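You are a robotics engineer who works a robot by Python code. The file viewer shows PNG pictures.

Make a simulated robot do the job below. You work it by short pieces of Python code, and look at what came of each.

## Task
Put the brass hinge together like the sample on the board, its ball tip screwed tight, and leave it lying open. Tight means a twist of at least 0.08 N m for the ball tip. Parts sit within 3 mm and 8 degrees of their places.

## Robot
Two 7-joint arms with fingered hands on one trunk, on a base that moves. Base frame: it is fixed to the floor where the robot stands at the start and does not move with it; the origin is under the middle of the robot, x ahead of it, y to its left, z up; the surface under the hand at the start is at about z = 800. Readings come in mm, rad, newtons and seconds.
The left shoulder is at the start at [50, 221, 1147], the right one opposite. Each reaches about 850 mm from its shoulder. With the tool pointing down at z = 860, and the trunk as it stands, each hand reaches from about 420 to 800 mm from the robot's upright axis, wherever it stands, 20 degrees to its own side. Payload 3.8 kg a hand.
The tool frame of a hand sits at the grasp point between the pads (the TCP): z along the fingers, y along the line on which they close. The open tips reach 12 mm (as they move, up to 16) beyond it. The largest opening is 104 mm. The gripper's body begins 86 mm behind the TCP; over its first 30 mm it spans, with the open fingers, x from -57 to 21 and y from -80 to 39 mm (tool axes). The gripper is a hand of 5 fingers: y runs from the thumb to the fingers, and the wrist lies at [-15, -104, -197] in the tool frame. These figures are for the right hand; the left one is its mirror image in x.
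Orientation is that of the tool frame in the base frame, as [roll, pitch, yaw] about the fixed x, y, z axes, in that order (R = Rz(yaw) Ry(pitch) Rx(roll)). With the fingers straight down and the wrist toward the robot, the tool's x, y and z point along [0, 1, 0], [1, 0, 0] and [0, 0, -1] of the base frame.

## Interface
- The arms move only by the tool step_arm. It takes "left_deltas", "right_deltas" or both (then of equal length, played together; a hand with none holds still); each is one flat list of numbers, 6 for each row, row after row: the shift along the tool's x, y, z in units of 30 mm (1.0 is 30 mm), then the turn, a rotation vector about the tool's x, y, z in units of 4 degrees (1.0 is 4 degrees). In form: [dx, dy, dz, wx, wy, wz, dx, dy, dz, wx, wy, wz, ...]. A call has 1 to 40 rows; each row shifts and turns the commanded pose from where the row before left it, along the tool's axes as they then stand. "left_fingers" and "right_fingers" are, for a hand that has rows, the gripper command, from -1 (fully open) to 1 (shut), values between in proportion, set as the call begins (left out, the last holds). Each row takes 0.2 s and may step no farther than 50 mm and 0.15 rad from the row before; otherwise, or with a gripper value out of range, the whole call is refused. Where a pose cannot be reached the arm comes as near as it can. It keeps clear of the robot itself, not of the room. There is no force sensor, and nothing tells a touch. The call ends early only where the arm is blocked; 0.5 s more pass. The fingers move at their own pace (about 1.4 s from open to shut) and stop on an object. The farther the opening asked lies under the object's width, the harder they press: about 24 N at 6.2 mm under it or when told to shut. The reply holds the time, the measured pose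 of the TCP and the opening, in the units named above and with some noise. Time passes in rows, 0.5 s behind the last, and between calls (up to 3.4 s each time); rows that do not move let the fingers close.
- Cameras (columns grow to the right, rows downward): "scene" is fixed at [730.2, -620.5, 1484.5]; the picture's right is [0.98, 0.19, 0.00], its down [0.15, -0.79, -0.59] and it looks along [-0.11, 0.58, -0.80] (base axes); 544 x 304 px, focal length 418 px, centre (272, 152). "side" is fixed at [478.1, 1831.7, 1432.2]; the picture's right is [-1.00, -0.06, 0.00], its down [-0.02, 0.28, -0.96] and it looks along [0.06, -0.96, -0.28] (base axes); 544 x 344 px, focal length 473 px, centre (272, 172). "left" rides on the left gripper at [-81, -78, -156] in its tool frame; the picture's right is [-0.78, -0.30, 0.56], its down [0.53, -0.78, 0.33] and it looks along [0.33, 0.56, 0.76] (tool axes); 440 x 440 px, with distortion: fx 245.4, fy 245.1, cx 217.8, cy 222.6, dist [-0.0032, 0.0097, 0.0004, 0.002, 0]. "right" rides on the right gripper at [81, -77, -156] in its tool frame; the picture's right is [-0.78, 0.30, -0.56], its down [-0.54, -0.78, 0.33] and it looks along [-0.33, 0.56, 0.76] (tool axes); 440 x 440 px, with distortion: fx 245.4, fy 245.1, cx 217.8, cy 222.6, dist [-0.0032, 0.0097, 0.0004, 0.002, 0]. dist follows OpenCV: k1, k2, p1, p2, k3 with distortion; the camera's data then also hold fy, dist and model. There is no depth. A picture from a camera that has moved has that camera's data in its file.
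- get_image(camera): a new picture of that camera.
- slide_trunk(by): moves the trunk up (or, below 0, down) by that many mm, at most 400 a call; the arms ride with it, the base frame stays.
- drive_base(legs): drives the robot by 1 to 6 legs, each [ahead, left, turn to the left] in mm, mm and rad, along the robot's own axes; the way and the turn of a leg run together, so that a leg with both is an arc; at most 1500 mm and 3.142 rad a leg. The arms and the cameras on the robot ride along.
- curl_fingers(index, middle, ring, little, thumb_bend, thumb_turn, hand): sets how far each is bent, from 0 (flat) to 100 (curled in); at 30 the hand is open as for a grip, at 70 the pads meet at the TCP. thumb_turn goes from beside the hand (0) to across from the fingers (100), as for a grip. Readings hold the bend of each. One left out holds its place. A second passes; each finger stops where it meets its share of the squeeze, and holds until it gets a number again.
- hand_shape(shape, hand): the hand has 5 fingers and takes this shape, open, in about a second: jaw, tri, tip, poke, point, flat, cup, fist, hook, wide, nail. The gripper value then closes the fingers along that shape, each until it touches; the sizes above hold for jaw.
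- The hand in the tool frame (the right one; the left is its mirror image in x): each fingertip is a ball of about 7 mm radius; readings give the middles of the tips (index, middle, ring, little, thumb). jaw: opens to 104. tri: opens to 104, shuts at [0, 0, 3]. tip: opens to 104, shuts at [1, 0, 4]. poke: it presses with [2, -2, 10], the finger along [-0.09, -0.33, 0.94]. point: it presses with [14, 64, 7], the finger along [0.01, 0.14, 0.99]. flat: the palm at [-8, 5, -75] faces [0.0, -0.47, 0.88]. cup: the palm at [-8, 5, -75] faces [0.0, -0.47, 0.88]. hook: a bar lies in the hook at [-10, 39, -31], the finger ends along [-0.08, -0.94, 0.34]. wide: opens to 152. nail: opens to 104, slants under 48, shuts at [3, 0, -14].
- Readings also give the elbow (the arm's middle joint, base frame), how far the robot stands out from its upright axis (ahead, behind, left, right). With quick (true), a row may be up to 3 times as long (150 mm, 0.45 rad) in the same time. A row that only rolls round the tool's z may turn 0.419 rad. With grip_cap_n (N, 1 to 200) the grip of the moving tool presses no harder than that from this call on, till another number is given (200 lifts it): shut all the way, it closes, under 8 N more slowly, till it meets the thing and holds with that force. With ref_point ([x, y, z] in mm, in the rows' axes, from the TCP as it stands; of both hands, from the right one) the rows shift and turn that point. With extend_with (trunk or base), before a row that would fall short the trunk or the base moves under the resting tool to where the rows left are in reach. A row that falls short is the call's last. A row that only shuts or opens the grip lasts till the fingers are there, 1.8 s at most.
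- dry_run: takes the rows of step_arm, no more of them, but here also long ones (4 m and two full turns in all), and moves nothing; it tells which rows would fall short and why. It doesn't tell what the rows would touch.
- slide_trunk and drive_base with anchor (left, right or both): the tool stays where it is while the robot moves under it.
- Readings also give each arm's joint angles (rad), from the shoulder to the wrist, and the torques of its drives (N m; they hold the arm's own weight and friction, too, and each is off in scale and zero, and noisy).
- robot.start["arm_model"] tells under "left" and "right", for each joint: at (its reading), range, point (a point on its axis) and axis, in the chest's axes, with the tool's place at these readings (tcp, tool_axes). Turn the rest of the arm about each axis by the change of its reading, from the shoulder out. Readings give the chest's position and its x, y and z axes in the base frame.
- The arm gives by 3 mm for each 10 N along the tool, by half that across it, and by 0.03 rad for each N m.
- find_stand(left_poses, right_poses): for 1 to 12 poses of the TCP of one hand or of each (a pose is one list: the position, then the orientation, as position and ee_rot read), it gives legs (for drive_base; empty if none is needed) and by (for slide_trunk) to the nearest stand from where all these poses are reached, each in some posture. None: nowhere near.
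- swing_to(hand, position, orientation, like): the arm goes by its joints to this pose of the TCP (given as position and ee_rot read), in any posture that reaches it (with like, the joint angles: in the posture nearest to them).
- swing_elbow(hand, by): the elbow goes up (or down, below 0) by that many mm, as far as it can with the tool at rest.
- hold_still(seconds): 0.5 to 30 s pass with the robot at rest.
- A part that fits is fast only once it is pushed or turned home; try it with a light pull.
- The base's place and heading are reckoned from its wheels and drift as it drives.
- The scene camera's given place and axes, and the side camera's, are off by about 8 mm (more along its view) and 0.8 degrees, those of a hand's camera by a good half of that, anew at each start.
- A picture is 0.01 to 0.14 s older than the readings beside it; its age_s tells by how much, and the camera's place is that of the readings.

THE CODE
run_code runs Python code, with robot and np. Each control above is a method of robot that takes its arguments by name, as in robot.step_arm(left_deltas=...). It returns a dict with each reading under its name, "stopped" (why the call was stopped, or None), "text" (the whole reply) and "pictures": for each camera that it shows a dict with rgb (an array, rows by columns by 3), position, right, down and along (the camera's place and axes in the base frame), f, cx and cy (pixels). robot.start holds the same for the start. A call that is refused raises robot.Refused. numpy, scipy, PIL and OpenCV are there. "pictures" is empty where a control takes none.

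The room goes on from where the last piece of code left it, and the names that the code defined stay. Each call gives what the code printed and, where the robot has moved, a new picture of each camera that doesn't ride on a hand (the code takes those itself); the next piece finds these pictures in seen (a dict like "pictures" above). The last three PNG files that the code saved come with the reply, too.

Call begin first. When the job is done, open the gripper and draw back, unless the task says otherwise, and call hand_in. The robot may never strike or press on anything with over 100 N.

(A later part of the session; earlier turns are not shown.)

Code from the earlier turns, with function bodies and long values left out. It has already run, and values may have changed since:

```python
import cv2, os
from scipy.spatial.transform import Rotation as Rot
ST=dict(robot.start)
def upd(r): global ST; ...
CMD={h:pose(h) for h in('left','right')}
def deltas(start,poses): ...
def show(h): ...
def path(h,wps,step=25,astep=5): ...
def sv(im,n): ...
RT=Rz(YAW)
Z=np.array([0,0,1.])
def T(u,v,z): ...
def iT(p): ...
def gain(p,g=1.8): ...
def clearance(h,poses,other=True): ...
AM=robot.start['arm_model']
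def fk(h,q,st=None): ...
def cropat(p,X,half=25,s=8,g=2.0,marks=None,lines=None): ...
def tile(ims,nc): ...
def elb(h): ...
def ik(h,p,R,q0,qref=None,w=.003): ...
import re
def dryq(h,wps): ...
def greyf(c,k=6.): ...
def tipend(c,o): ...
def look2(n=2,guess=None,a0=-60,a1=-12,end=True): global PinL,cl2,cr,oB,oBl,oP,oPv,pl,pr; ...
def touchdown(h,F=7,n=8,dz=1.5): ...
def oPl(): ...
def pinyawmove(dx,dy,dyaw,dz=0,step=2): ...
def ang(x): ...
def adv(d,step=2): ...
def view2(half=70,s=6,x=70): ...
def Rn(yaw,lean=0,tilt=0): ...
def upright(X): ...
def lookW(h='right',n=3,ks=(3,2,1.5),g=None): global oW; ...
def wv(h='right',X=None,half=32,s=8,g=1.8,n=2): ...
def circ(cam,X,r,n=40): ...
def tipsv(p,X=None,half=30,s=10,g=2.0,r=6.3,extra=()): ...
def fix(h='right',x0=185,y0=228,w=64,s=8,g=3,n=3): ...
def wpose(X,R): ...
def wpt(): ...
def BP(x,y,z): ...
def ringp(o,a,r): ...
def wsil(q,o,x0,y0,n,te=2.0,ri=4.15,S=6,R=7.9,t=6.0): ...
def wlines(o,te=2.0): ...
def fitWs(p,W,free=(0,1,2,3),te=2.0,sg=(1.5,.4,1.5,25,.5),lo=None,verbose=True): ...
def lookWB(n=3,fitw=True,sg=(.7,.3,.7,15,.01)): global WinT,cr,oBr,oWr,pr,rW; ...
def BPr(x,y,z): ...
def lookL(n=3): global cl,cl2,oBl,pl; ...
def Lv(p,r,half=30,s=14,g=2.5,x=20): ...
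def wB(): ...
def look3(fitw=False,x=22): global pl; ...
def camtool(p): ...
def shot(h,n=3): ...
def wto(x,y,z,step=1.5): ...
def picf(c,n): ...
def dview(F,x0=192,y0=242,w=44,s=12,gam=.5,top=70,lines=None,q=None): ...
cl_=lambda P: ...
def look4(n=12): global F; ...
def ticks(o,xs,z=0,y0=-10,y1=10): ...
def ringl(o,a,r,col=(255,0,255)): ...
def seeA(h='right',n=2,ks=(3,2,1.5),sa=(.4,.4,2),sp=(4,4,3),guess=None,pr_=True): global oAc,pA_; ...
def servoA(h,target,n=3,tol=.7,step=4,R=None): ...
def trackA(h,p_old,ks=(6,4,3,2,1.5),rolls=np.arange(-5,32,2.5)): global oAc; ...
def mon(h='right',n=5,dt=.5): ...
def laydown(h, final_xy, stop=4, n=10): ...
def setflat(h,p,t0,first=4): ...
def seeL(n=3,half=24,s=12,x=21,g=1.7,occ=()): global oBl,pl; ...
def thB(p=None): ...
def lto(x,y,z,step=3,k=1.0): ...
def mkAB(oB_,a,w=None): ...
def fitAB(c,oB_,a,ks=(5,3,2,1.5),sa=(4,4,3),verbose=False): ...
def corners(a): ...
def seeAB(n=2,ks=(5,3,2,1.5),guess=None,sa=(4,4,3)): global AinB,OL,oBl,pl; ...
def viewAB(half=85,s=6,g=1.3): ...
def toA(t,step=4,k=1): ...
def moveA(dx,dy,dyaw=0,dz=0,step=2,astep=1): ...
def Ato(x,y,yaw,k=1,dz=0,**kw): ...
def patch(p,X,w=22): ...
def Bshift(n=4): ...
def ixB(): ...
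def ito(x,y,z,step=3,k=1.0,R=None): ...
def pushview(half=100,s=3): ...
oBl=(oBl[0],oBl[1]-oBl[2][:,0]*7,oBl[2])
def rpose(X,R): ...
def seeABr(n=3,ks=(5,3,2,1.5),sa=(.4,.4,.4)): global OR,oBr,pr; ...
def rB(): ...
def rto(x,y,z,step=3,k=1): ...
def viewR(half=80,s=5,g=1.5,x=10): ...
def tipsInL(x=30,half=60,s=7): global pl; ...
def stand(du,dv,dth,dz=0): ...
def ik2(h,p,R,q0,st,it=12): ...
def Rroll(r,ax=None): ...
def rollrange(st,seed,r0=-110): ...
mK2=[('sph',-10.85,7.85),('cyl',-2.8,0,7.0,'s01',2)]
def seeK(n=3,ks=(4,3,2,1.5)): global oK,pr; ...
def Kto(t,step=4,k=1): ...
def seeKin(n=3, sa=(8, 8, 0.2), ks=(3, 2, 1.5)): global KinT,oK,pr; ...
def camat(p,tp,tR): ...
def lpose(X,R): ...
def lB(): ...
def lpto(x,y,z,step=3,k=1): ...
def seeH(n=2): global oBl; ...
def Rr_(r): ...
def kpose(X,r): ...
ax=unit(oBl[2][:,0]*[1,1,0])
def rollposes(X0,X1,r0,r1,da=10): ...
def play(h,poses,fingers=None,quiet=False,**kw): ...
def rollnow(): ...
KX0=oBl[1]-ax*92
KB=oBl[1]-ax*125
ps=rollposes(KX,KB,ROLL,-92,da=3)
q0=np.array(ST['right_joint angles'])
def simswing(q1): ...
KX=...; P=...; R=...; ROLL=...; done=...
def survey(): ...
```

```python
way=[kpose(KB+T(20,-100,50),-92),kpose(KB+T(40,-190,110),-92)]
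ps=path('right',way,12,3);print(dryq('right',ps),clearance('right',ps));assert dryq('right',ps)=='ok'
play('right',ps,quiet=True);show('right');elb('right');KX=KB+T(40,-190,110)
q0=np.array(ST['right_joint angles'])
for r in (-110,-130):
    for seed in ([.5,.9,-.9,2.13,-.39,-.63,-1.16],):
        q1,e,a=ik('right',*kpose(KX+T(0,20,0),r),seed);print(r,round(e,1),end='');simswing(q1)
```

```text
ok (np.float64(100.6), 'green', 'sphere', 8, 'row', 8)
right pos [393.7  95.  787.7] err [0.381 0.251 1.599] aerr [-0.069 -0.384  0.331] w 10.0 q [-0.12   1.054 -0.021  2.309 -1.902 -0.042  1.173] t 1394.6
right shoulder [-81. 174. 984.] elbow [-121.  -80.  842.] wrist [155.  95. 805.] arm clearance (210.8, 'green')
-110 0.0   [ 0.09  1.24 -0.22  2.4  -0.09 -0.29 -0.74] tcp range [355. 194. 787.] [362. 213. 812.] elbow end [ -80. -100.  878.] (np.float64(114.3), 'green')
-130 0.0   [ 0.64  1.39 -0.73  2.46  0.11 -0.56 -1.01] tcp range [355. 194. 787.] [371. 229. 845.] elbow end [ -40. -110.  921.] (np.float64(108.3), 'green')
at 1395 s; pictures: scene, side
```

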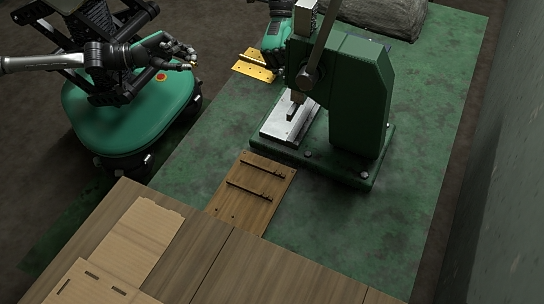

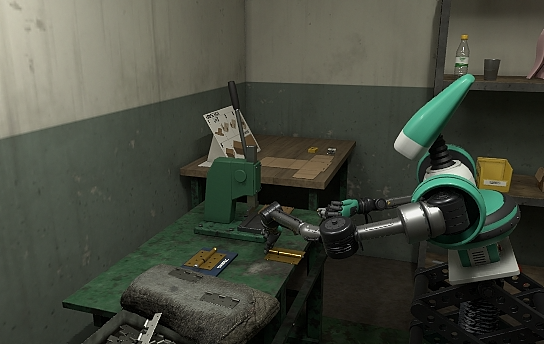

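```python
KX=KX+T(0,20,0);P,R=kpose(KX,-130)
upd(robot.swing_to(hand='right',position=[float(a) for a in P],orientation=[float(a) for a in Rot.from_matrix(R).as_euler('xyz')],like=[.64,1.39,-.73,2.46,.11,-.56,-1.01]))
CMD['right']=(P,R);ROLL=-130;show('right');elb('right')
ps=rollposes(KX,KX0-ax*15,-130,-180,da=4);print(dryq('right',ps),clearance('right',ps))
```

```text
Traceback (most recent call last):
  File "code264", line 3, in <module>
    upd(robot.swing_to(hand='right',position=[float(a) for a in P],orientation=[float(a) for a in Rot.from_matrix(R).as_euler('xyz')],like=[.64,1.39,-.73,2.46,.11,-.56,-1.01]))
        ~~~~~~~~~~~~~~^^^^^^^^^^^^^^^^^^^^^^^^^^^^^^^^^^^^^^^^^^^^^^^^^^^^^^^^^^^^^^^^^^^^^^^^^^^^^^^^^^^^^^^^^^^^^^^^^^^^^^^^^^^^^^^^^^^^^^^^^^^^^^^^^^^^^^^^^^^^^^^^^^^^^^^^^
Refused: it found no way there; nothing moved
at 1395 s; pictures: scene, side
```

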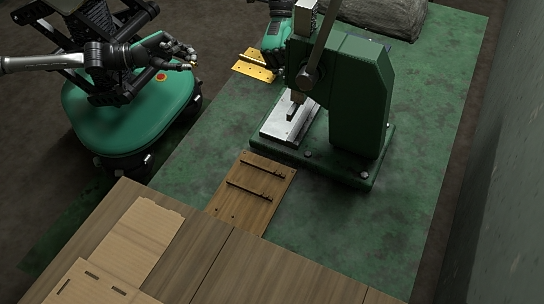

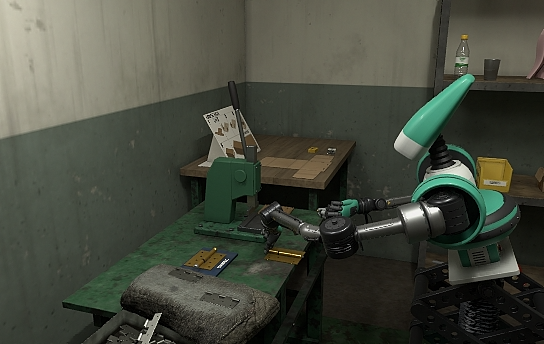

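```python
KX=KB+T(40,-190,110);ROLL=-92
ps=rollposes(KX,KX+T(0,30,-10),-92,-150,da=4);print(dryq('right',ps),clearance('right',ps));assert dryq('right',ps)=='ok'
play('right',ps,quiet=True);show('right');elb('right');KX=KX+T(0,30,-10);ROLL=-150
ps=rollposes(KX,KX0-ax*20,-150,-170,da=1.5);print(dryq('right',ps),clearance('right',ps))
survey()
```

```text
ok (np.float64(98.1), 'green', 'sphere', 8, 'row', 14)
right pos [400.9 124.4 779.9] err [-0.464 -0.252  0.308] aerr [ 0.135 -0.03   0.089] w 10.0 q [ 0.274  0.733 -0.279  2.478 -2.847  1.082  1.115] t 1397.9
right shoulder [-81. 175. 984.] elbow [-71. -15. 760.] wrist [157. 192. 879.] arm clearance (252.4, 'green')
('1, 2, 3, 4, 5, 6, 7, 8, 9, 10, 11, 12, 13', 'row 1: joint 4, 5 at its end (1 is at the shoulder); short by 11.0 mm and 0.017 rad') (np.float64(87.7), 'green', 'sphere', 8, 'row', 5)
22 -230 ('1, 2, 3, 4', 'row 1: joint 4, 5 at its end (1 is at the shoulder); short by 46.0 mm and 0.332 rad') | 0 ('1, 2, 3, 4, 5, 8, 9, 10, 11, 12, 13, 14, 15', 'row 1: joint 4, 5 at its end (1 is at the shoulder); short by 46.0 mm and 0.332 rad'); 40 ('1, 2, 3, 4, 5, 8, 9, 10, 11, 12, 13, 14, 15, 16, 17', 'row 1: joint 4, 5 at its end (1 is at the shoulder); short by 46.0 mm and 0.332 rad'); 70 ('1, 2, 3, 4, 5, 8, 9, 10, 11, 12, 13, 14, 15, 16, 17, 18', 'row 1: joint 4, 5 at its end (1 is at the shoulder); short by 46.0 mm and 0.332 rad'); 
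22 -260 ('1, 2, 3', 'row 1: joint 4, 5 at its end (1 is at the shoulder); short by 37.0 mm and 0.367 rad') | 0 ('1, 2, 3, 10, 11, 12, 13, 14, 15, 16, 17', 'row 1: joint 4, 5 at its end (1 is at the shoulder); short by 37.0 mm and 0.367 rad'); 40 ('1, 2, 3, 11, 12, 13, 14, 15, 16, 17, 18, 19', 'row 1: joint 4, 5 at its end (1 is at the shoulder); short by 37.0 mm and 0.367 rad'); 70 ('1, 2, 3, 10, 11, 12, 13, 14, 15, 16, 17, 18, 19, 20', 'row 1: joint 4, 5 at its end (1 is at the shoulder); short by 37.0 mm and 0.367 rad'); 
14 -230 ('1, 2, 3, 4, 5, 6', 'row 1: joint 4, 5 at its end (1 is at the shoulder); short by 30.0 mm and 0.227 rad') | 0 ('1, 2, 3, 4, 5, 6, 7, 12, 13, 14, 15, 16, 17, 18, 19, 20, 21, 22, 23', 'row 1: joint 4, 5 at its end (1 is at the shoulder); short by 30.0 mm and 0.227 rad'); 40 ('1, 2, 3, 4, 5, 6, 7, 12, 13, 14, 15, 16, 17, 18, 19, 20, 21, 22, 23, 24, 25, 26', 'row 1: joint 4, 5 at its end (1 is at the shoulder); short by 30.0 mm and 0.227 rad'); 70 ('1, 2, 3, 4, 5, 6, 7, 12, 13, 14, 15, 16, 17, 18, 19, 20, 21, 22, 23, 24, 25, 26, 27, 28', 'row 1: joint 4, 5 at its end (1 is at the shoulder); short by 30.0 mm and 0.227 rad'); 
14 -260 ('1, 2, 3, 4, 5, 6', 'row 1: joint 4, 5 at its end (1 is at the shoulder); short by 23.0 mm and 0.227 rad') | 0 ('1, 2, 3, 4, 5, 6, 16, 17, 18, 19, 20, 21, 22, 23, 24, 25, 26, 27', 'row 1: joint 4, 5 at its end (1 is at the shoulder); short by 23.0 mm and 0.227 rad'); 40 ('1, 2, 3, 4, 5, 6, 16, 17, 18, 19, 20, 21, 22, 23, 24, 25, 26, 27, 28, 29, 30', 'row 1: joint 4, 5 at its end (1 is at the shoulder); short by 23.0 mm and 0.227 rad'); 70 ('1, 2, 3, 4, 5, 6, 16, 17, 18, 19, 20, 21, 22, 23, 24, 25, 26, 27, 28, 29, 30, 31, 32', 'row 1: joint 4, 5 at its end (1 is at the shoulder); short by 23.0 mm and 0.227 rad');
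at 1398 s; pictures: scene, side
```

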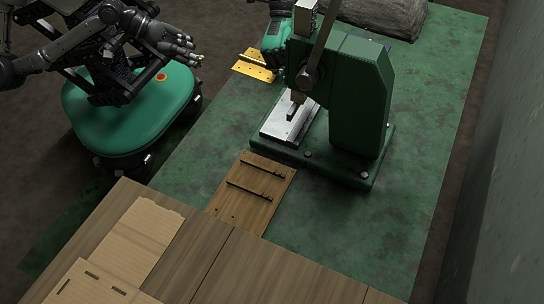

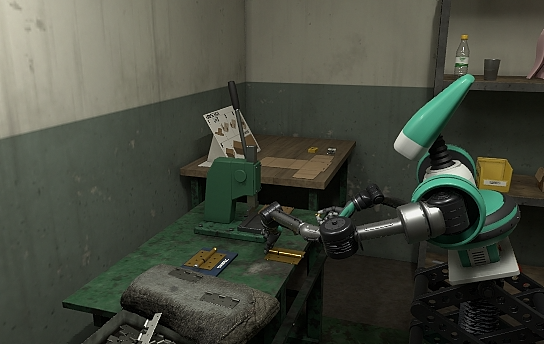

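```python
import inspect
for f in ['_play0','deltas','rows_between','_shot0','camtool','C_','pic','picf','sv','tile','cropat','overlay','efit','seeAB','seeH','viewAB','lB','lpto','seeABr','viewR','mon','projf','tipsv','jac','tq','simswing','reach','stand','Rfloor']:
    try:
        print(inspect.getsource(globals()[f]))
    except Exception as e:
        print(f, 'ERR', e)
print(mK2)
print(np.array(AM['right']['range']))
print({k:v for k,v in ST.items()})
```

```text
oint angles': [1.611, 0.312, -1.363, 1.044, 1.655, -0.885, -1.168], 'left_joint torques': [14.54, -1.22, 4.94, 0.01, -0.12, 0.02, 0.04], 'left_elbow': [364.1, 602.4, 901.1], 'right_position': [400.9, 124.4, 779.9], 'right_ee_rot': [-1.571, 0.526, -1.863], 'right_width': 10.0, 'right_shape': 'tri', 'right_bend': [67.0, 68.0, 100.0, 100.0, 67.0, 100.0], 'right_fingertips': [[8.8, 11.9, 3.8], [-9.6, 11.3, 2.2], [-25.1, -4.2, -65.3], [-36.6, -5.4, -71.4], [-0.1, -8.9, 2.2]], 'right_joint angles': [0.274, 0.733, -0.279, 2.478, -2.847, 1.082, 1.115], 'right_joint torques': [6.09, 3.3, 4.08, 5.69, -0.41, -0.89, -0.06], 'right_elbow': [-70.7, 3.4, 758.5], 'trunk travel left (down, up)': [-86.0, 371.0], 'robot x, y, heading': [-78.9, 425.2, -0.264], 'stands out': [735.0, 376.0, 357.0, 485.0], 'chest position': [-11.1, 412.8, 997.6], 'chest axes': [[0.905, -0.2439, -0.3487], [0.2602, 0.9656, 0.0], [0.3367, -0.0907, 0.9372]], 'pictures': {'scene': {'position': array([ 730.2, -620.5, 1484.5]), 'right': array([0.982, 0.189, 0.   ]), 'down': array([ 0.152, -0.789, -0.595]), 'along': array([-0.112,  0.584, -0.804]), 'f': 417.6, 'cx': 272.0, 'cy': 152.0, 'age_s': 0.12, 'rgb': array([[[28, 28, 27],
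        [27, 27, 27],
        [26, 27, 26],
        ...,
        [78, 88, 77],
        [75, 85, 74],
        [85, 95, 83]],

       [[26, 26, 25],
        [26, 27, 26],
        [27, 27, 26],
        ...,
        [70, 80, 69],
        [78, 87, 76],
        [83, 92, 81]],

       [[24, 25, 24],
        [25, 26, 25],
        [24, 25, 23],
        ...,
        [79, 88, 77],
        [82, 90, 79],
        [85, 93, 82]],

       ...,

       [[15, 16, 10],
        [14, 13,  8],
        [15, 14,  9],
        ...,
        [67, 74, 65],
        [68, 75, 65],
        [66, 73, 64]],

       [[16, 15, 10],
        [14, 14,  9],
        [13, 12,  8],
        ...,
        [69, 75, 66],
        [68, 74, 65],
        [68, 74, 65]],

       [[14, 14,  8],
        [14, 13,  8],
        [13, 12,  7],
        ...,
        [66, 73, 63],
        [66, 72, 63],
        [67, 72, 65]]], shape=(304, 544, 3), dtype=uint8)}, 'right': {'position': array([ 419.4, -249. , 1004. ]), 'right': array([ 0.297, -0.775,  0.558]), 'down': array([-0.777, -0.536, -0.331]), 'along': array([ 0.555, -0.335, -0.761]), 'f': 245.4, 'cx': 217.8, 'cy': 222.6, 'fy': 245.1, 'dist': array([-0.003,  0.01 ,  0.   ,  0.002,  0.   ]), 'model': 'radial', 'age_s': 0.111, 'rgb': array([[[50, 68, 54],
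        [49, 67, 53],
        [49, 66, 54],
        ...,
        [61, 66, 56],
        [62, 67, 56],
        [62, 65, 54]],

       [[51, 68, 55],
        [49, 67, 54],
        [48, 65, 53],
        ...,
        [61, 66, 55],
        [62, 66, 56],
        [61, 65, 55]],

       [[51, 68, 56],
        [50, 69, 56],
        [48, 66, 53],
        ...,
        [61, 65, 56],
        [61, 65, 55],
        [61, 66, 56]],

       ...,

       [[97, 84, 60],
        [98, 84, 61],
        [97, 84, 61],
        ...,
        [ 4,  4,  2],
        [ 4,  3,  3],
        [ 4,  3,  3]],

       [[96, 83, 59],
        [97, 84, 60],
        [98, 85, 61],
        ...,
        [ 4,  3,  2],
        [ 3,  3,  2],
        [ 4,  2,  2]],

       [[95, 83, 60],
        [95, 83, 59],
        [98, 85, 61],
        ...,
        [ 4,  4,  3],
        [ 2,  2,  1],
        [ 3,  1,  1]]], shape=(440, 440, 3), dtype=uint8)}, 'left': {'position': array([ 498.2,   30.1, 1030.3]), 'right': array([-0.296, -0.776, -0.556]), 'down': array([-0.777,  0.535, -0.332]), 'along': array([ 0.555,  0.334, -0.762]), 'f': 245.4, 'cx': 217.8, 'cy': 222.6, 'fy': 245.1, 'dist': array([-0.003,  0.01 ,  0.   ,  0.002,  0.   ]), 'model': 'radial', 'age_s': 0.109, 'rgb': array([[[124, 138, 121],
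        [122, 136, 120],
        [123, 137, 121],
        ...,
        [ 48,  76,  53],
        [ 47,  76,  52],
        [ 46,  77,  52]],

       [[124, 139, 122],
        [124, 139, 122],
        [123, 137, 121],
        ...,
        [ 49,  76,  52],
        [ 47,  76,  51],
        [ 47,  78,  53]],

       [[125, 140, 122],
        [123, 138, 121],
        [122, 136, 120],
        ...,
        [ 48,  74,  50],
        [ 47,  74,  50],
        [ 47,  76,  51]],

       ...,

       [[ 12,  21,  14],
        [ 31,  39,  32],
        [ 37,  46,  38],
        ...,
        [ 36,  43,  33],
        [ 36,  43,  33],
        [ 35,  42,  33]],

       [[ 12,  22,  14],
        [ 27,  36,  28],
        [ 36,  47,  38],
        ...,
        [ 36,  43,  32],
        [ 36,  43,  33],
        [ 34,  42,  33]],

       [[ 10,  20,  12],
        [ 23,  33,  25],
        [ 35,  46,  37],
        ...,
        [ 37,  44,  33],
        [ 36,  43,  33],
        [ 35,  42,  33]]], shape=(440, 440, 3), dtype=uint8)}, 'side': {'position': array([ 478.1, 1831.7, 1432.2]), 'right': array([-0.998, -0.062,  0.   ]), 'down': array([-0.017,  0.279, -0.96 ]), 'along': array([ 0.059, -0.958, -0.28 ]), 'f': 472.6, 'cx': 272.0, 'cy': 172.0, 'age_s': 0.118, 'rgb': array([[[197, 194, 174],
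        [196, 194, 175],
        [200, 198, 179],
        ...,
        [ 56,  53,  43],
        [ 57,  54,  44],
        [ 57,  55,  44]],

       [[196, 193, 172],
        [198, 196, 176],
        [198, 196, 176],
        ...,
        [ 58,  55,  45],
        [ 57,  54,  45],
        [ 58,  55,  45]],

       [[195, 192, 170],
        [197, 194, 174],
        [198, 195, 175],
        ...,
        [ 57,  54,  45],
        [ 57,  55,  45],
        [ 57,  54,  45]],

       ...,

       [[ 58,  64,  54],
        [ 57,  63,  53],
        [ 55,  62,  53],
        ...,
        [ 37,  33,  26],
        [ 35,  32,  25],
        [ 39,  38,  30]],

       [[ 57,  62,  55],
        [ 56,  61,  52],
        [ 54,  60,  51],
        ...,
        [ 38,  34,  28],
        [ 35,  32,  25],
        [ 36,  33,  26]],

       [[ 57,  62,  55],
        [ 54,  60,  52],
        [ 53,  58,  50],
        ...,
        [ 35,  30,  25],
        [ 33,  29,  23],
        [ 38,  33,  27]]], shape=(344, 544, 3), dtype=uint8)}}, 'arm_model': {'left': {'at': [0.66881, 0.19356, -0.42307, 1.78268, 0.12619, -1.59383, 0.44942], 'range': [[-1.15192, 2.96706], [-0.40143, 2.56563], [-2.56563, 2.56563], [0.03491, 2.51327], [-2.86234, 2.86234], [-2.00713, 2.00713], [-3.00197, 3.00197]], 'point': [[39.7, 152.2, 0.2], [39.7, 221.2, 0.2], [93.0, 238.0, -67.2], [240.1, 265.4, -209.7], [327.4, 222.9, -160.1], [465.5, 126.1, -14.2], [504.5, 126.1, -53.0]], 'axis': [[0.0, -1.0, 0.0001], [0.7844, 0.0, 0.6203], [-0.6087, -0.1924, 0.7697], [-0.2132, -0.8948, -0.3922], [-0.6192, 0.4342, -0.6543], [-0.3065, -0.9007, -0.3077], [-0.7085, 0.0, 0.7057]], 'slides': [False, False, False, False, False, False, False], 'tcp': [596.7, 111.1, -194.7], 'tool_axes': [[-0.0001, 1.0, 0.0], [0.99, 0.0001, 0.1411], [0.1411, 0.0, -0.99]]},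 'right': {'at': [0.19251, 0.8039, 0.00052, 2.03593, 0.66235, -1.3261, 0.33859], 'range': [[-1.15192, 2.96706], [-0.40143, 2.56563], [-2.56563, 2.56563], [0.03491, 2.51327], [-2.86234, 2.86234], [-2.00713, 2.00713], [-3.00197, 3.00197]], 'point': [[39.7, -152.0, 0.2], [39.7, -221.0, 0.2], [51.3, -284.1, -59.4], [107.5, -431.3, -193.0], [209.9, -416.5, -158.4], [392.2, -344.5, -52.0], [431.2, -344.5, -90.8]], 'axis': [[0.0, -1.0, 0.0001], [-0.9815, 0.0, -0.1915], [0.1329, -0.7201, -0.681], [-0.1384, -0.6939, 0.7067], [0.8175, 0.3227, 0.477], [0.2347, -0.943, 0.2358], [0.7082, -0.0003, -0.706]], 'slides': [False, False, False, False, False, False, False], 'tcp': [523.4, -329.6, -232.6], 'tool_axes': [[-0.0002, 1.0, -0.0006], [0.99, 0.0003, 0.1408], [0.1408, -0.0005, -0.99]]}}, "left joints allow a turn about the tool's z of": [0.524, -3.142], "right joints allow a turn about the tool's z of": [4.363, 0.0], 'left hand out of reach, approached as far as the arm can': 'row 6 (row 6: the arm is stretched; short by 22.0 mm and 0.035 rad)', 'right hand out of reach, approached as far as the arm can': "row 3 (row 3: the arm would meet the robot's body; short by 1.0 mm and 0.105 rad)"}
at 1398 s; pictures: none, as the robot has not moved
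```

```python
pl=shot('left',2);pr=shot('right',2)
sv(tile([gain(pl,1.3)['rgb'],gain(pr,1.3)['rgb']],2),'a.png')
ps=robot.get_image(camera='scene')['pictures']['scene'];sv(cv2.resize(ps['rgb'],None,fx=2,fy=2,interpolation=cv2.INTER_CUBIC),'b.png')
print(ST['text'][:3000])
print(np.array(AM['right']['range']))
```

```text
clock: 0.0
left_position: [574.0, 111.0, 875.8]
left_ee_rot: [3.142, -0.001, 1.572]
left_width: 103.6
left_shape: jaw
left_bend: [30.0, 30.0, 30.0, 30.0, 30.0, 97.0]
left_fingertips: [[-5.9, 57.9, 3.2], [11.2, 59.2, 4.4], [28.9, 60.3, 0.0], [43.6, 57.0, -18.7], [0.4, -59.7, 2.8]]
left_joint angles: [0.668, 0.194, -0.422, 1.782, 0.126, -1.593, 0.449]
left_joint torques: [13.85, -2.48, 3.72, 5.31, -0.31, 0.71, 0.04]
left_elbow: [218.7, 264.9, 910.1]
right_position: [497.1, -329.1, 847.8]
right_ee_rot: [3.14, 0.0, 1.572]
right_width: 103.4
right_shape: jaw
right_bend: [30.0, 30.0, 30.0, 30.0, 30.0, 97.0]
right_fingertips: [[6.9, 57.5, 3.2], [-11.1, 59.5, 4.2], [-27.9, 58.3, 0.3], [-42.2, 56.9, -18.8], [-0.6, -58.4, 2.6]]
right_joint angles: [0.192, 0.805, 0.0, 2.037, 0.663, -1.326, 0.339]
right_joint torques: [8.64, 6.49, 5.68, 4.72, -0.24, 0.75, -0.05]
right_elbow: [90.9, -430.3, 945.0]
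trunk travel left (down, up): [-225.0, 231.0]
robot x, y, heading: [-0.1, -2.3, 0.001]
stands out: [651.0, 316.0, 330.0, 508.0]
chest position: [11.0, -0.9, 1152.4]
chest axes: [[0.99, 0.0, -0.1411], [0.0, 1.0, 0.0001], [0.1411, -0.0001, 0.99]]
[[-1.152  2.967]
 [-0.401  2.566]
 [-2.566  2.566]
 [ 0.035  2.513]
 [-2.862  2.862]
 [-2.007  2.007]
 [-3.002  3.002]]
at 1399 s; pictures: scene, side, a.png, b.png
```

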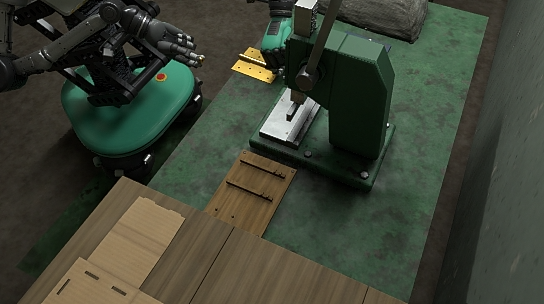

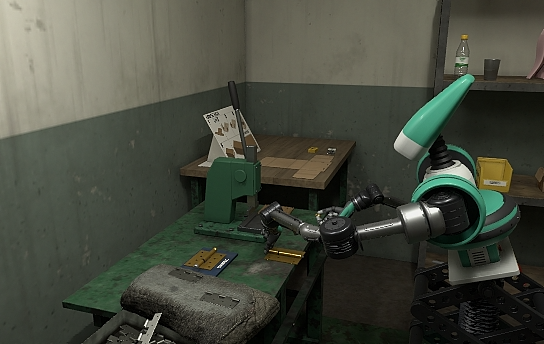

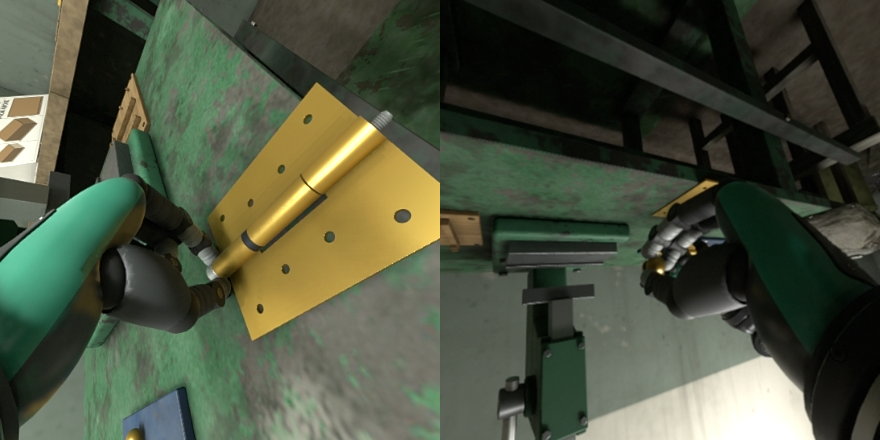

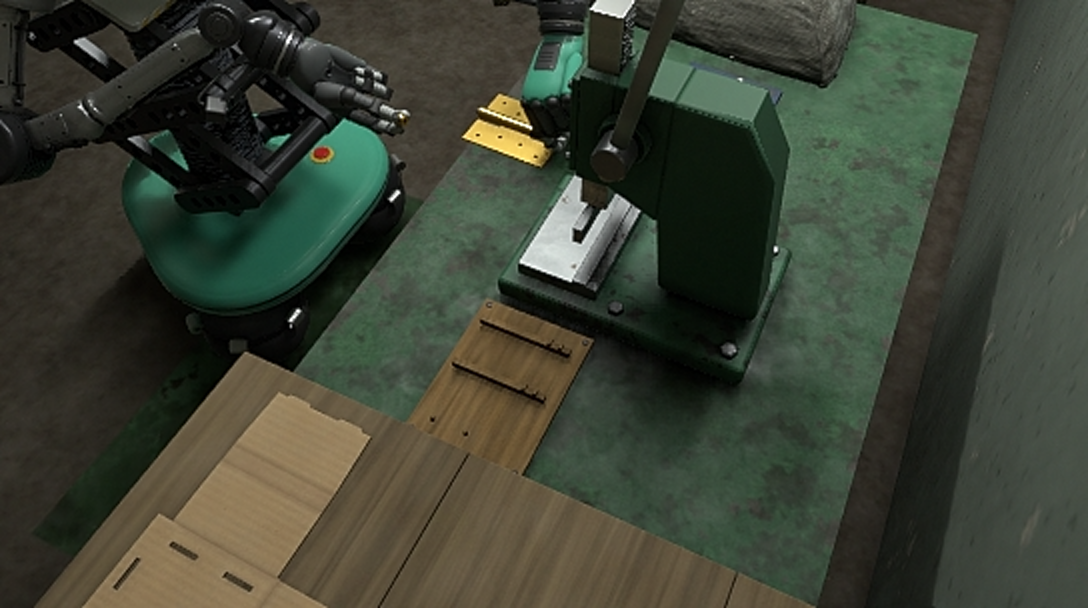

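```python
print(iT(KX),ROLL,iT(KX0))
ps=rollposes(KX,KX,ROLL,-80,da=7);print(dryq('right',ps),clearance('right',ps))
assert dryq('right',ps)=='ok'
play('right',ps);ROLL=-80;elb('right');print(rollnow())
def rng(off,hi=60,lo=-290,da=14):
    X=KX0+RT@np.array(off,float)
    p0=rollposes(KX,X,ROLL,-40,da=8)
    ph=rollposes(X,X,-40,hi,da=da)
    a=dryq('right',p0+ph)
    pl_=rollposes(X,X,-40,lo,da=da)
    b=dryq('right',p0+pl_)
    def conv(t,seq_n,r0,r1):
        if t=='ok': return r1,''
        k=int(re.findall(r'\d+',t[0])[0])-len(p0)-1
        return (round(r0+(r1-r0)*k/seq_n) if k>=0 else None),t[1].split(': ')[1].split(';')[0][-28:]
    return conv(b,len(pl_),-40,lo),conv(a,len(ph),-40,hi)
for du in (0,-80):
  for dz in (0,-100,100):
    for dv in (0,100,200,300):
        print(du,dv,dz,rng((du,dv,dz),hi=130))
```

```text
[357.809 226.876 776.974] -150 [350.792 385.825 676.974]
ok (np.float64(99.0), 'green', 'sphere', 8, 'row', 0)
right pos [401.7 123.8 775.7] err [ 0.541 -0.177  0.336] aerr [-0.075  0.097 -0.013] w 9.8 q [ 0.007  0.972 -0.236  2.258 -1.984 -0.178  1.295] t 1401.3
right shoulder [-81. 175. 984.] elbow [-112.  -63.  815.] wrist [154. 126. 773.] arm clearance (197.3, 'green')
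(np.float64(-80.09972854032222), np.float64(0.07217686306361874))
0 0 0 ((-262, 's end (1 is at the shoulder)'), (65, " would meet the robot's body"))
0 100 0 ((-262, " would meet the robot's body"), (52, " would meet the robot's body"))
0 200 0 ((-193, 's end (1 is at the shoulder)'), (-14, " would meet the robot's body"))
0 300 0 ((None, " would meet the robot's body"), (None, " would meet the robot's body"))
0 0 -100 ((-290, ''), (38, 's end (1 is at the shoulder)'))
0 100 -100 ((-234, " would meet the robot's body"), (-14, " would meet the robot's body"))
0 200 -100 ((None, " would meet the robot's body"), (None, " would meet the robot's body"))
0 300 -100 ((None, " would meet the robot's body"), (None, " would meet the robot's body"))
0 0 100 ((-262, 's end (1 is at the shoulder)'), (104, " would meet the robot's body"))
0 100 100 ((-234, 's end (1 is at the shoulder)'), (91, " would meet the robot's body"))
0 200 100 ((-165, 'arm would meet the other arm'), (12, " would meet the robot's body"))
0 300 100 ((-109, 'arm would meet the other arm'), (-40, " would meet the robot's body"))
-80 0 0 ((-248, " would meet the robot's body"), (78, 's end (1 is at the shoulder)'))
-80 100 0 ((-248, " would meet the robot's body"), (52, " would meet the robot's body"))
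-80 200 0 ((-193, " would meet the robot's body"), (-14, " would meet the robot's body"))
-80 300 0 ((None, " would meet the robot's body"), (None, " would meet the robot's body"))
-80 0 -100 ((-276, " would meet the robot's body"), (25, " would meet the robot's body"))
-80 100 -100 ((-234, " would meet the robot's body"), (-1, " would meet the robot's body"))
-80 200 -100 ((-179, " would meet the robot's body"), (-40, " would meet the robot's body"))
-80 300 -100 ((None, " would meet the robot's body"), (None, " would meet the robot's body"))
-80 0 100 ((-96, 's end (1 is at the shoulder)'), (91, " would meet the robot's body"))
-80 100 100 ((-221, 's end (1 is at the shoulder)'), (78, " would meet the robot's body"))
-80 200 100 ((-179, 'arm would meet the other arm'), (12, " would meet the robot's body"))
-80 300 100 ((-137, 's end (1 is at the shoulder)'), (-40, " would meet the robot's body"))
at 1401 s; pictures: scene, side
```

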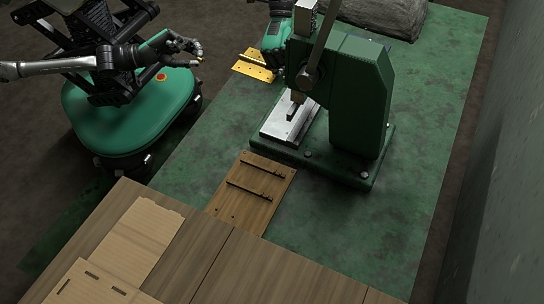

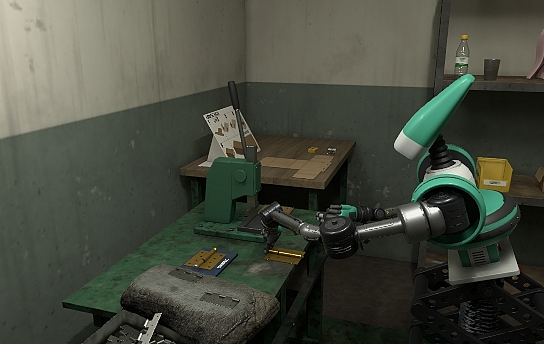

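```python
print(iT(KB))
ps=rollposes(KX,KB,ROLL,-40,da=4);print(dryq('right',ps),clearance('right',ps))
assert dryq('right',ps)=='ok'
play('right',ps);ROLL=-40;KX=KB.copy();elb('right');print(rollnow())
for da in (7,10,14,20):
    ps=rollposes(KX,KX,ROLL,-250,da=da);print(da,len(ps),dryq('right',ps))
print(robot.dry_run(right_deltas=deltas(CMD['right'],rollposes(KX,KX,ROLL,-250,da=14)))['text'][:1500])
```

```text
[317.809 386.876 676.974]
ok (np.float64(93.9), 'green', 'sphere', 9, 'row', 3)
right pos [404.2 290.7 672.6] err [-0.261  0.077 -0.974] aerr [-0.475 -0.214  0.51 ] w 9.1 q [ 0.307  0.461 -0.927  1.723 -2.325 -0.873  1.679] t 1404.5
right shoulder [-81. 175. 984.] elbow [-77.  66. 711.] wrist [116. 310. 603.] arm clearance (200.5, 'bar')
(np.float64(-40.393735938052906), np.float64(0.6138998710333571))
7 30 ok
10 21 ok
14 15 ok
20 11 ok
every row is in reach
right fingertips at the last pose, as now bent (base frame): [[406.0, 282.0, 683.0], [407.0, 288.0, 667.0], [347.0, 326.0, 657.0], [344.0, 332.0, 646.0], [411.0, 304.0, 683.0]]
at 1405 s; pictures: scene, side
```

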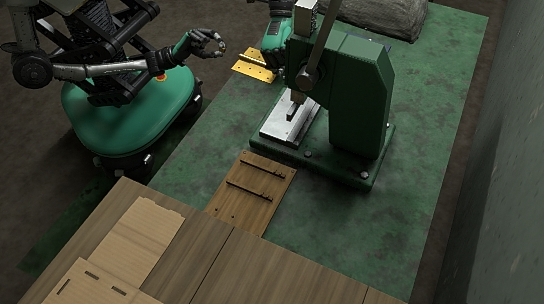

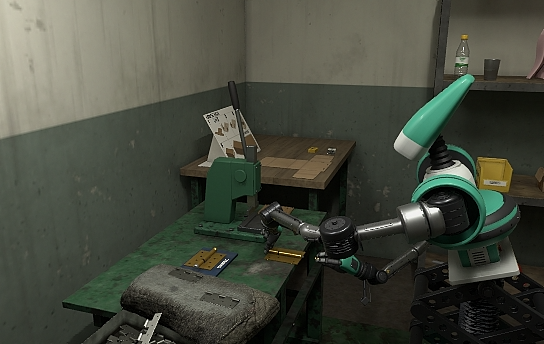

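```python
seeKin();ims=[tipsv(pr,half=25,s=8)]
for r1 in (-70,-100,-130,-160,-190,-220,-245):
    ps=rollposes(KX,KX,ROLL,r1,da=7.5)
    d=dryq('right',ps)
    if d!='ok': print(d);break
    assert clearance('right',ps)[0]>5,clearance('right',ps)
    play('right',ps);ROLL=r1
    if ST['right_width']<7.5: break
elb('right')
seeKin();ims.append(tipsv(pr,half=25,s=8));sv(tile(ims,2),'a.png')
```

```text
ball in tool [-2.1  3.2  2.8] axis [-0.163 -0.018  0.986] w 9.4 [[8.4, 11.2, 2.5], [-9.6, 11.3, 2.2], [0.0, -9.0, 1.9]]
right pos [405.  290.5 675.2] err [0.971 1.306 0.397] aerr [-0.463 -0.279  0.139] w 9.8 q [ 0.182  0.497 -0.763  1.936 -2.265 -0.407  1.182] t 1407.1
right pos [404.9 288.2 677.9] err [ 1.067 -0.345  1.285] aerr [-0.461 -0.098  0.459] w 10.0 q [-0.084  0.143 -0.436  2.124 -2.513  0.262  0.73 ] t 1408.4
('3, 4', "row 3: the arm would meet the robot's body; short by 0.0 mm and 0.087 rad")
right shoulder [-81. 175. 984.] elbow [-180.  146.  709.] wrist [116. 289. 711.] arm clearance (218.4, 'green')
  ball in tool [-2.3  3.4  2.3] axis [-0.093 -0.018  0.996] w 9.7 [[7.0, 11.8, 2.9], [-8.8, 10.9, 3.6], [-0.3, -10.8, 1.8]]
at 1409 s; pictures: scene, side, a.png
```

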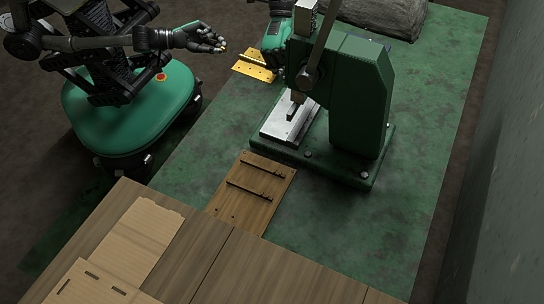

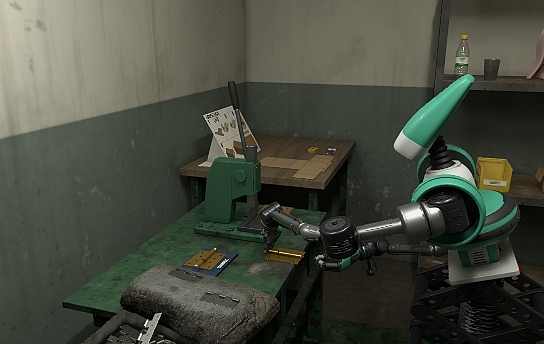

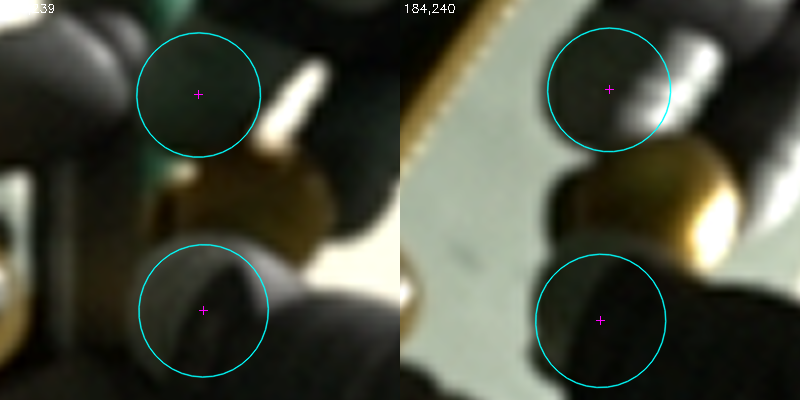

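```python
print(dryq('right',rollposes(KX,KX,ROLL,-250,da=7.5)))
ps=rollposes(KX,KX,ROLL,-40,da=7.5);assert dryq('right',ps)=='ok'
play('right',ps);ROLL=-40;elb('right')
for da in (6,7.5,10,14):
    ps=rollposes(KX,KX,ROLL,-250,da=da);print(da,len(ps),dryq('right',ps))
for r1 in (-100,-130,-160,-190,-220): print(r1,dryq('right',rollposes(KX,KX,ROLL,r1,da=7.5)))
```

```text
('3, 4, 5, 6, 7, 8, 9, 10, 11, 12, 13, 14, 15, 16, 17, 18, 19, 20', "row 3: the arm would meet the robot's body; short by 0.0 mm and 0.087 rad")
right pos [404.7 291.7 674.3] err [0.239 1.077 0.726] aerr [-0.337 -0.346  0.182] w 8.2 q [ 0.346  0.475 -0.976  1.719 -2.269 -0.902  1.641] t 1411.0
right shoulder [-81. 175. 984.] elbow [-67.  63. 713.] wrist [116. 314. 603.] arm clearance (200.2, 'bar')
6 35 ok
7.5 28 ok
10 21 ok
14 15 ok
-100 ok
-130 ok
-160 ok
-190 ok
-220 ok
at 1411 s; pictures: scene, side
```

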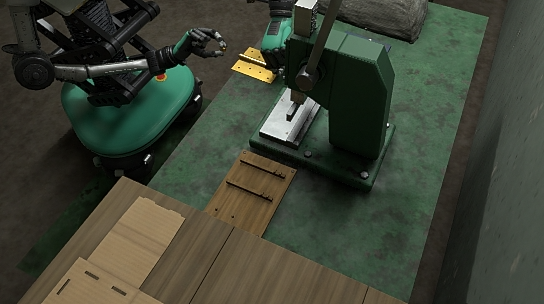

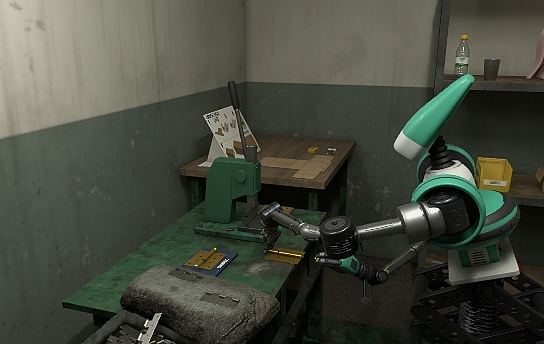

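```python
seeKin();ims=[tipsv(pr,half=25,s=8)]
r=upd(robot.swing_elbow(hand='right',by=90));show('right');elb('right')
seeKin();ims.append(tipsv(pr,half=25,s=8));sv(tile(ims,2),'a.png')
for da in (7.5,14):
    ps=rollposes(KX,KX,ROLL,-250,da=da);print(da,len(ps),dryq('right',ps))
```

```text
ball in tool [-1.7  3.4  2.6] axis [-0.156 -0.057  0.986] w 9.8 [[9.0, 10.9, 2.9], [-8.7, 10.8, 3.3], [-0.2, -8.8, 2.1]]
right pos [404.6 291.4 673.9] err [0.139 0.777 0.326] aerr [ 0.03  -0.321  0.185] w 8.7 q [ 1.215  0.529 -2.033  1.717 -1.487 -1.555  1.429] t 1413.4
right shoulder [-81. 175. 984.] elbow [111.  50. 801.] wrist [116. 313. 603.] arm clearance (200.1, 'bar')
  ball in tool [-1.6  3.6  2.3] axis [-0.187 -0.047  0.981] w 8.4 [[9.0, 11.8, 3.8], [-8.9, 11.2, 3.9], [-0.1, -10.3, 3.3]]
7.5 28 ok
14 15 ok
at 1414 s; pictures: scene, side, a.png
```

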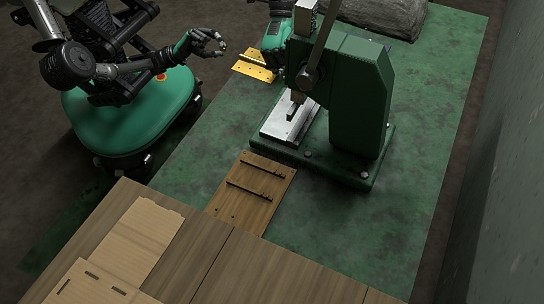

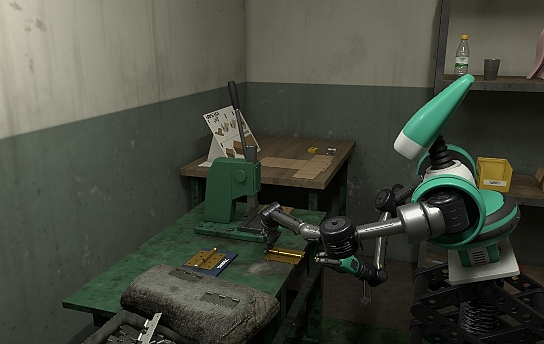

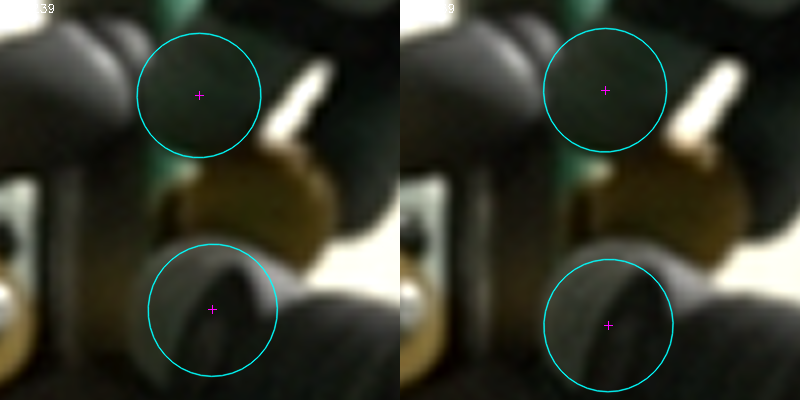

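```python
for r1 in (-70,-100,-130,-160,-190,-220,-250):
    ps=rollposes(KX,KX,ROLL,r1,da=7.5)
    d=dryq('right',ps)
    if d!='ok': print(d);break
    assert clearance('right',ps)[0]>5,clearance('right',ps)
    play('right',ps);ROLL=r1;elb('right')
    if ST['right_width']<7.5: break
seeKin();ims=[tipsv(pr,half=25,s=8)];sv(tile(ims,2),'a.png')
```

```text
right pos [404.7 288.8 675.6] err [ 0.671 -0.394  0.797] aerr [-0.416 -0.497 -0.124] w 9.7 q [ 1.374  0.651 -2.112  1.937 -1.302 -1.279  0.934] t 1415.2
right shoulder [-81. 175. 984.] elbow [122.  18. 841.] wrist [116. 288. 654.] arm clearance (215.6, 'green')
right pos [404.  290.2 678.1] err [0.167 1.655 1.485] aerr [-0.177 -0.145  0.513] w 8.8 q [ 1.529  0.7   -2.14   2.124 -0.899 -1.098  0.325] t 1416.5
right shoulder [-81. 175. 984.] elbow [134.   5. 876.] wrist [116. 290. 711.] arm clearance (218.4, 'green')
right pos [403.9 288.6 677.5] err [-0.025 -0.25  -1.022] aerr [-0.152 -0.178  0.402] w 9.7 q [ 1.707  0.592 -2.178  2.213 -0.36  -1.197 -0.267] t 1417.8
right shoulder [-80. 175. 982.] elbow [166.  31. 909.] wrist [117. 319. 756.] arm clearance (227.4, 'green')
right pos [405.3 291.7 680.5] err [1.019 1.673 0.485] aerr [-0.392 -0.096  0.124] w 9.6 q [ 1.819  0.377 -2.159  2.173  0.126 -1.438 -0.709] t 1419.1
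right shoulder [-80. 175. 982.] elbow [197.  90. 935.] wrist [118. 371. 783.] arm clearance (233.6, 'green')
right pos [405.3 292.8 681.4] err [0.495 1.04  0.707] aerr [-0.158 -0.235  0.475] w 10.4 q [ 1.808  0.175 -2.126  2.026  0.419 -1.702 -1.098] t 1420.4
right shoulder [-80. 174. 983.] elbow [208. 147. 933.] wrist [119. 425. 781.] arm clearance (229.9, 'green')
right pos [406.3 293.8 679.9] err [ 0.943  0.214 -0.475] aerr [-0.226  0.215 -0.092] w 10.0 q [ 1.782 -0.035 -2.175  1.81   0.611 -1.939 -1.435] t 1421.7
right shoulder [-81. 174. 984.] elbow [205. 208. 926.] wrist [121. 474. 751.] arm clearance (210.0, 'bag')
right pos [406.4 295.6 678.2] err [ 0.61   0.585 -0.945] aerr [-0.107 -0.291 -0.04 ] w 8.3 q [ 1.874 -0.346 -2.431  1.592  0.935 -2.012 -1.641] t 1423.0
right shoulder [-80. 174. 983.] elbow [187. 291. 946.] wrist [122. 500. 700.] arm clearance (191.7, 'bag')
  ball in tool [-1.5  3.4  2.7] axis [-0.169 -0.061  0.984] w 8.9 [[8.7, 12.1, 4.0], [-8.2, 11.7, 3.7], [-0.5, -10.6, 3.0]]
at 1424 s; pictures: scene, side, a.png
```

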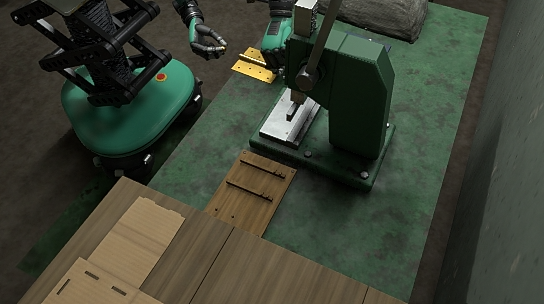

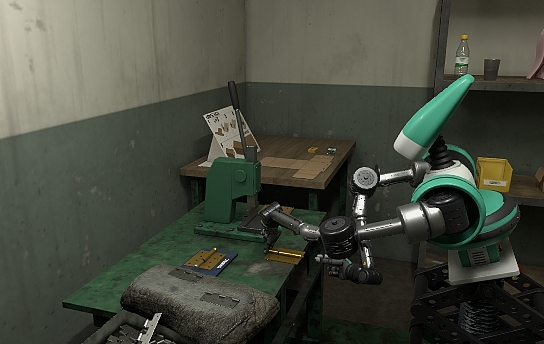

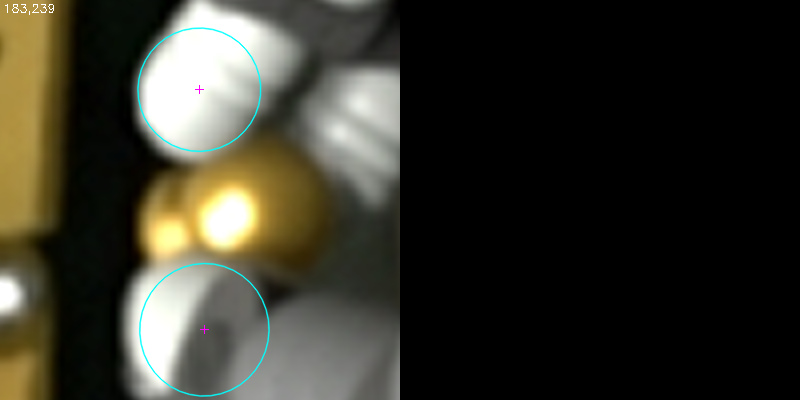

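```python
ps=rollposes(KX,KX,ROLL,-240,da=5);ps+=[kpose(KX+(KX0-KX)*(i+1)/6,-240) for i in range(6)]
print(dryq('right',ps),clearance('right',ps));assert dryq('right',ps)=='ok'
play('right',ps);ROLL=-240;KX=KX0.copy()
seeH(3);pr=shot('right',3)
tip=oBl[1]+oBl[2]@np.array([-69.8,0,0])
print(iT(tip),iT(pl['position']),iT(pr['position']))
sv(tile([cropat(pl,tip-ax*10,half=45,s=8,g=1.2),cropat(pr,tip-ax*10,half=45,s=8,g=1.2)],2),'a.png')
sv(tile([gain(pl,1.3)['rgb'],gain(pr,1.3)['rgb']],2),'b.png')
```

```text
ok (np.float64(78.9), 'green', 'sphere', 9, 'row', 7)
right pos [439.2 286.3 680.5] err [1.946 1.242 0.86 ] aerr [ 0.    -0.234  0.012] w 9.3 q [ 1.761 -0.134 -2.238  1.588  0.627 -2.005 -1.731] t 1425.6
  B p [443.6  383.68 677.86] yaw -1.76 pitch -0.05 roll -0.29
  A in B [ 0.5  -0.17  0.77] washer [23.86  0.02] | lead corners: washer end [20.99  8.06] B2 end [-26.06   7.43]
  tcp in A [67.  -1.6  4.5] tips [[67.2, -13.6, 1.4], [54.1, 1.2, 62.8], [68.5, 11.4, 2.7]] w 13.7
[373.836 385.818 677.917] [385.11  462.534 799.8  ] [193.824 421.839 789.   ]
at 1427 s; pictures: scene, side, a.png, b.png
```

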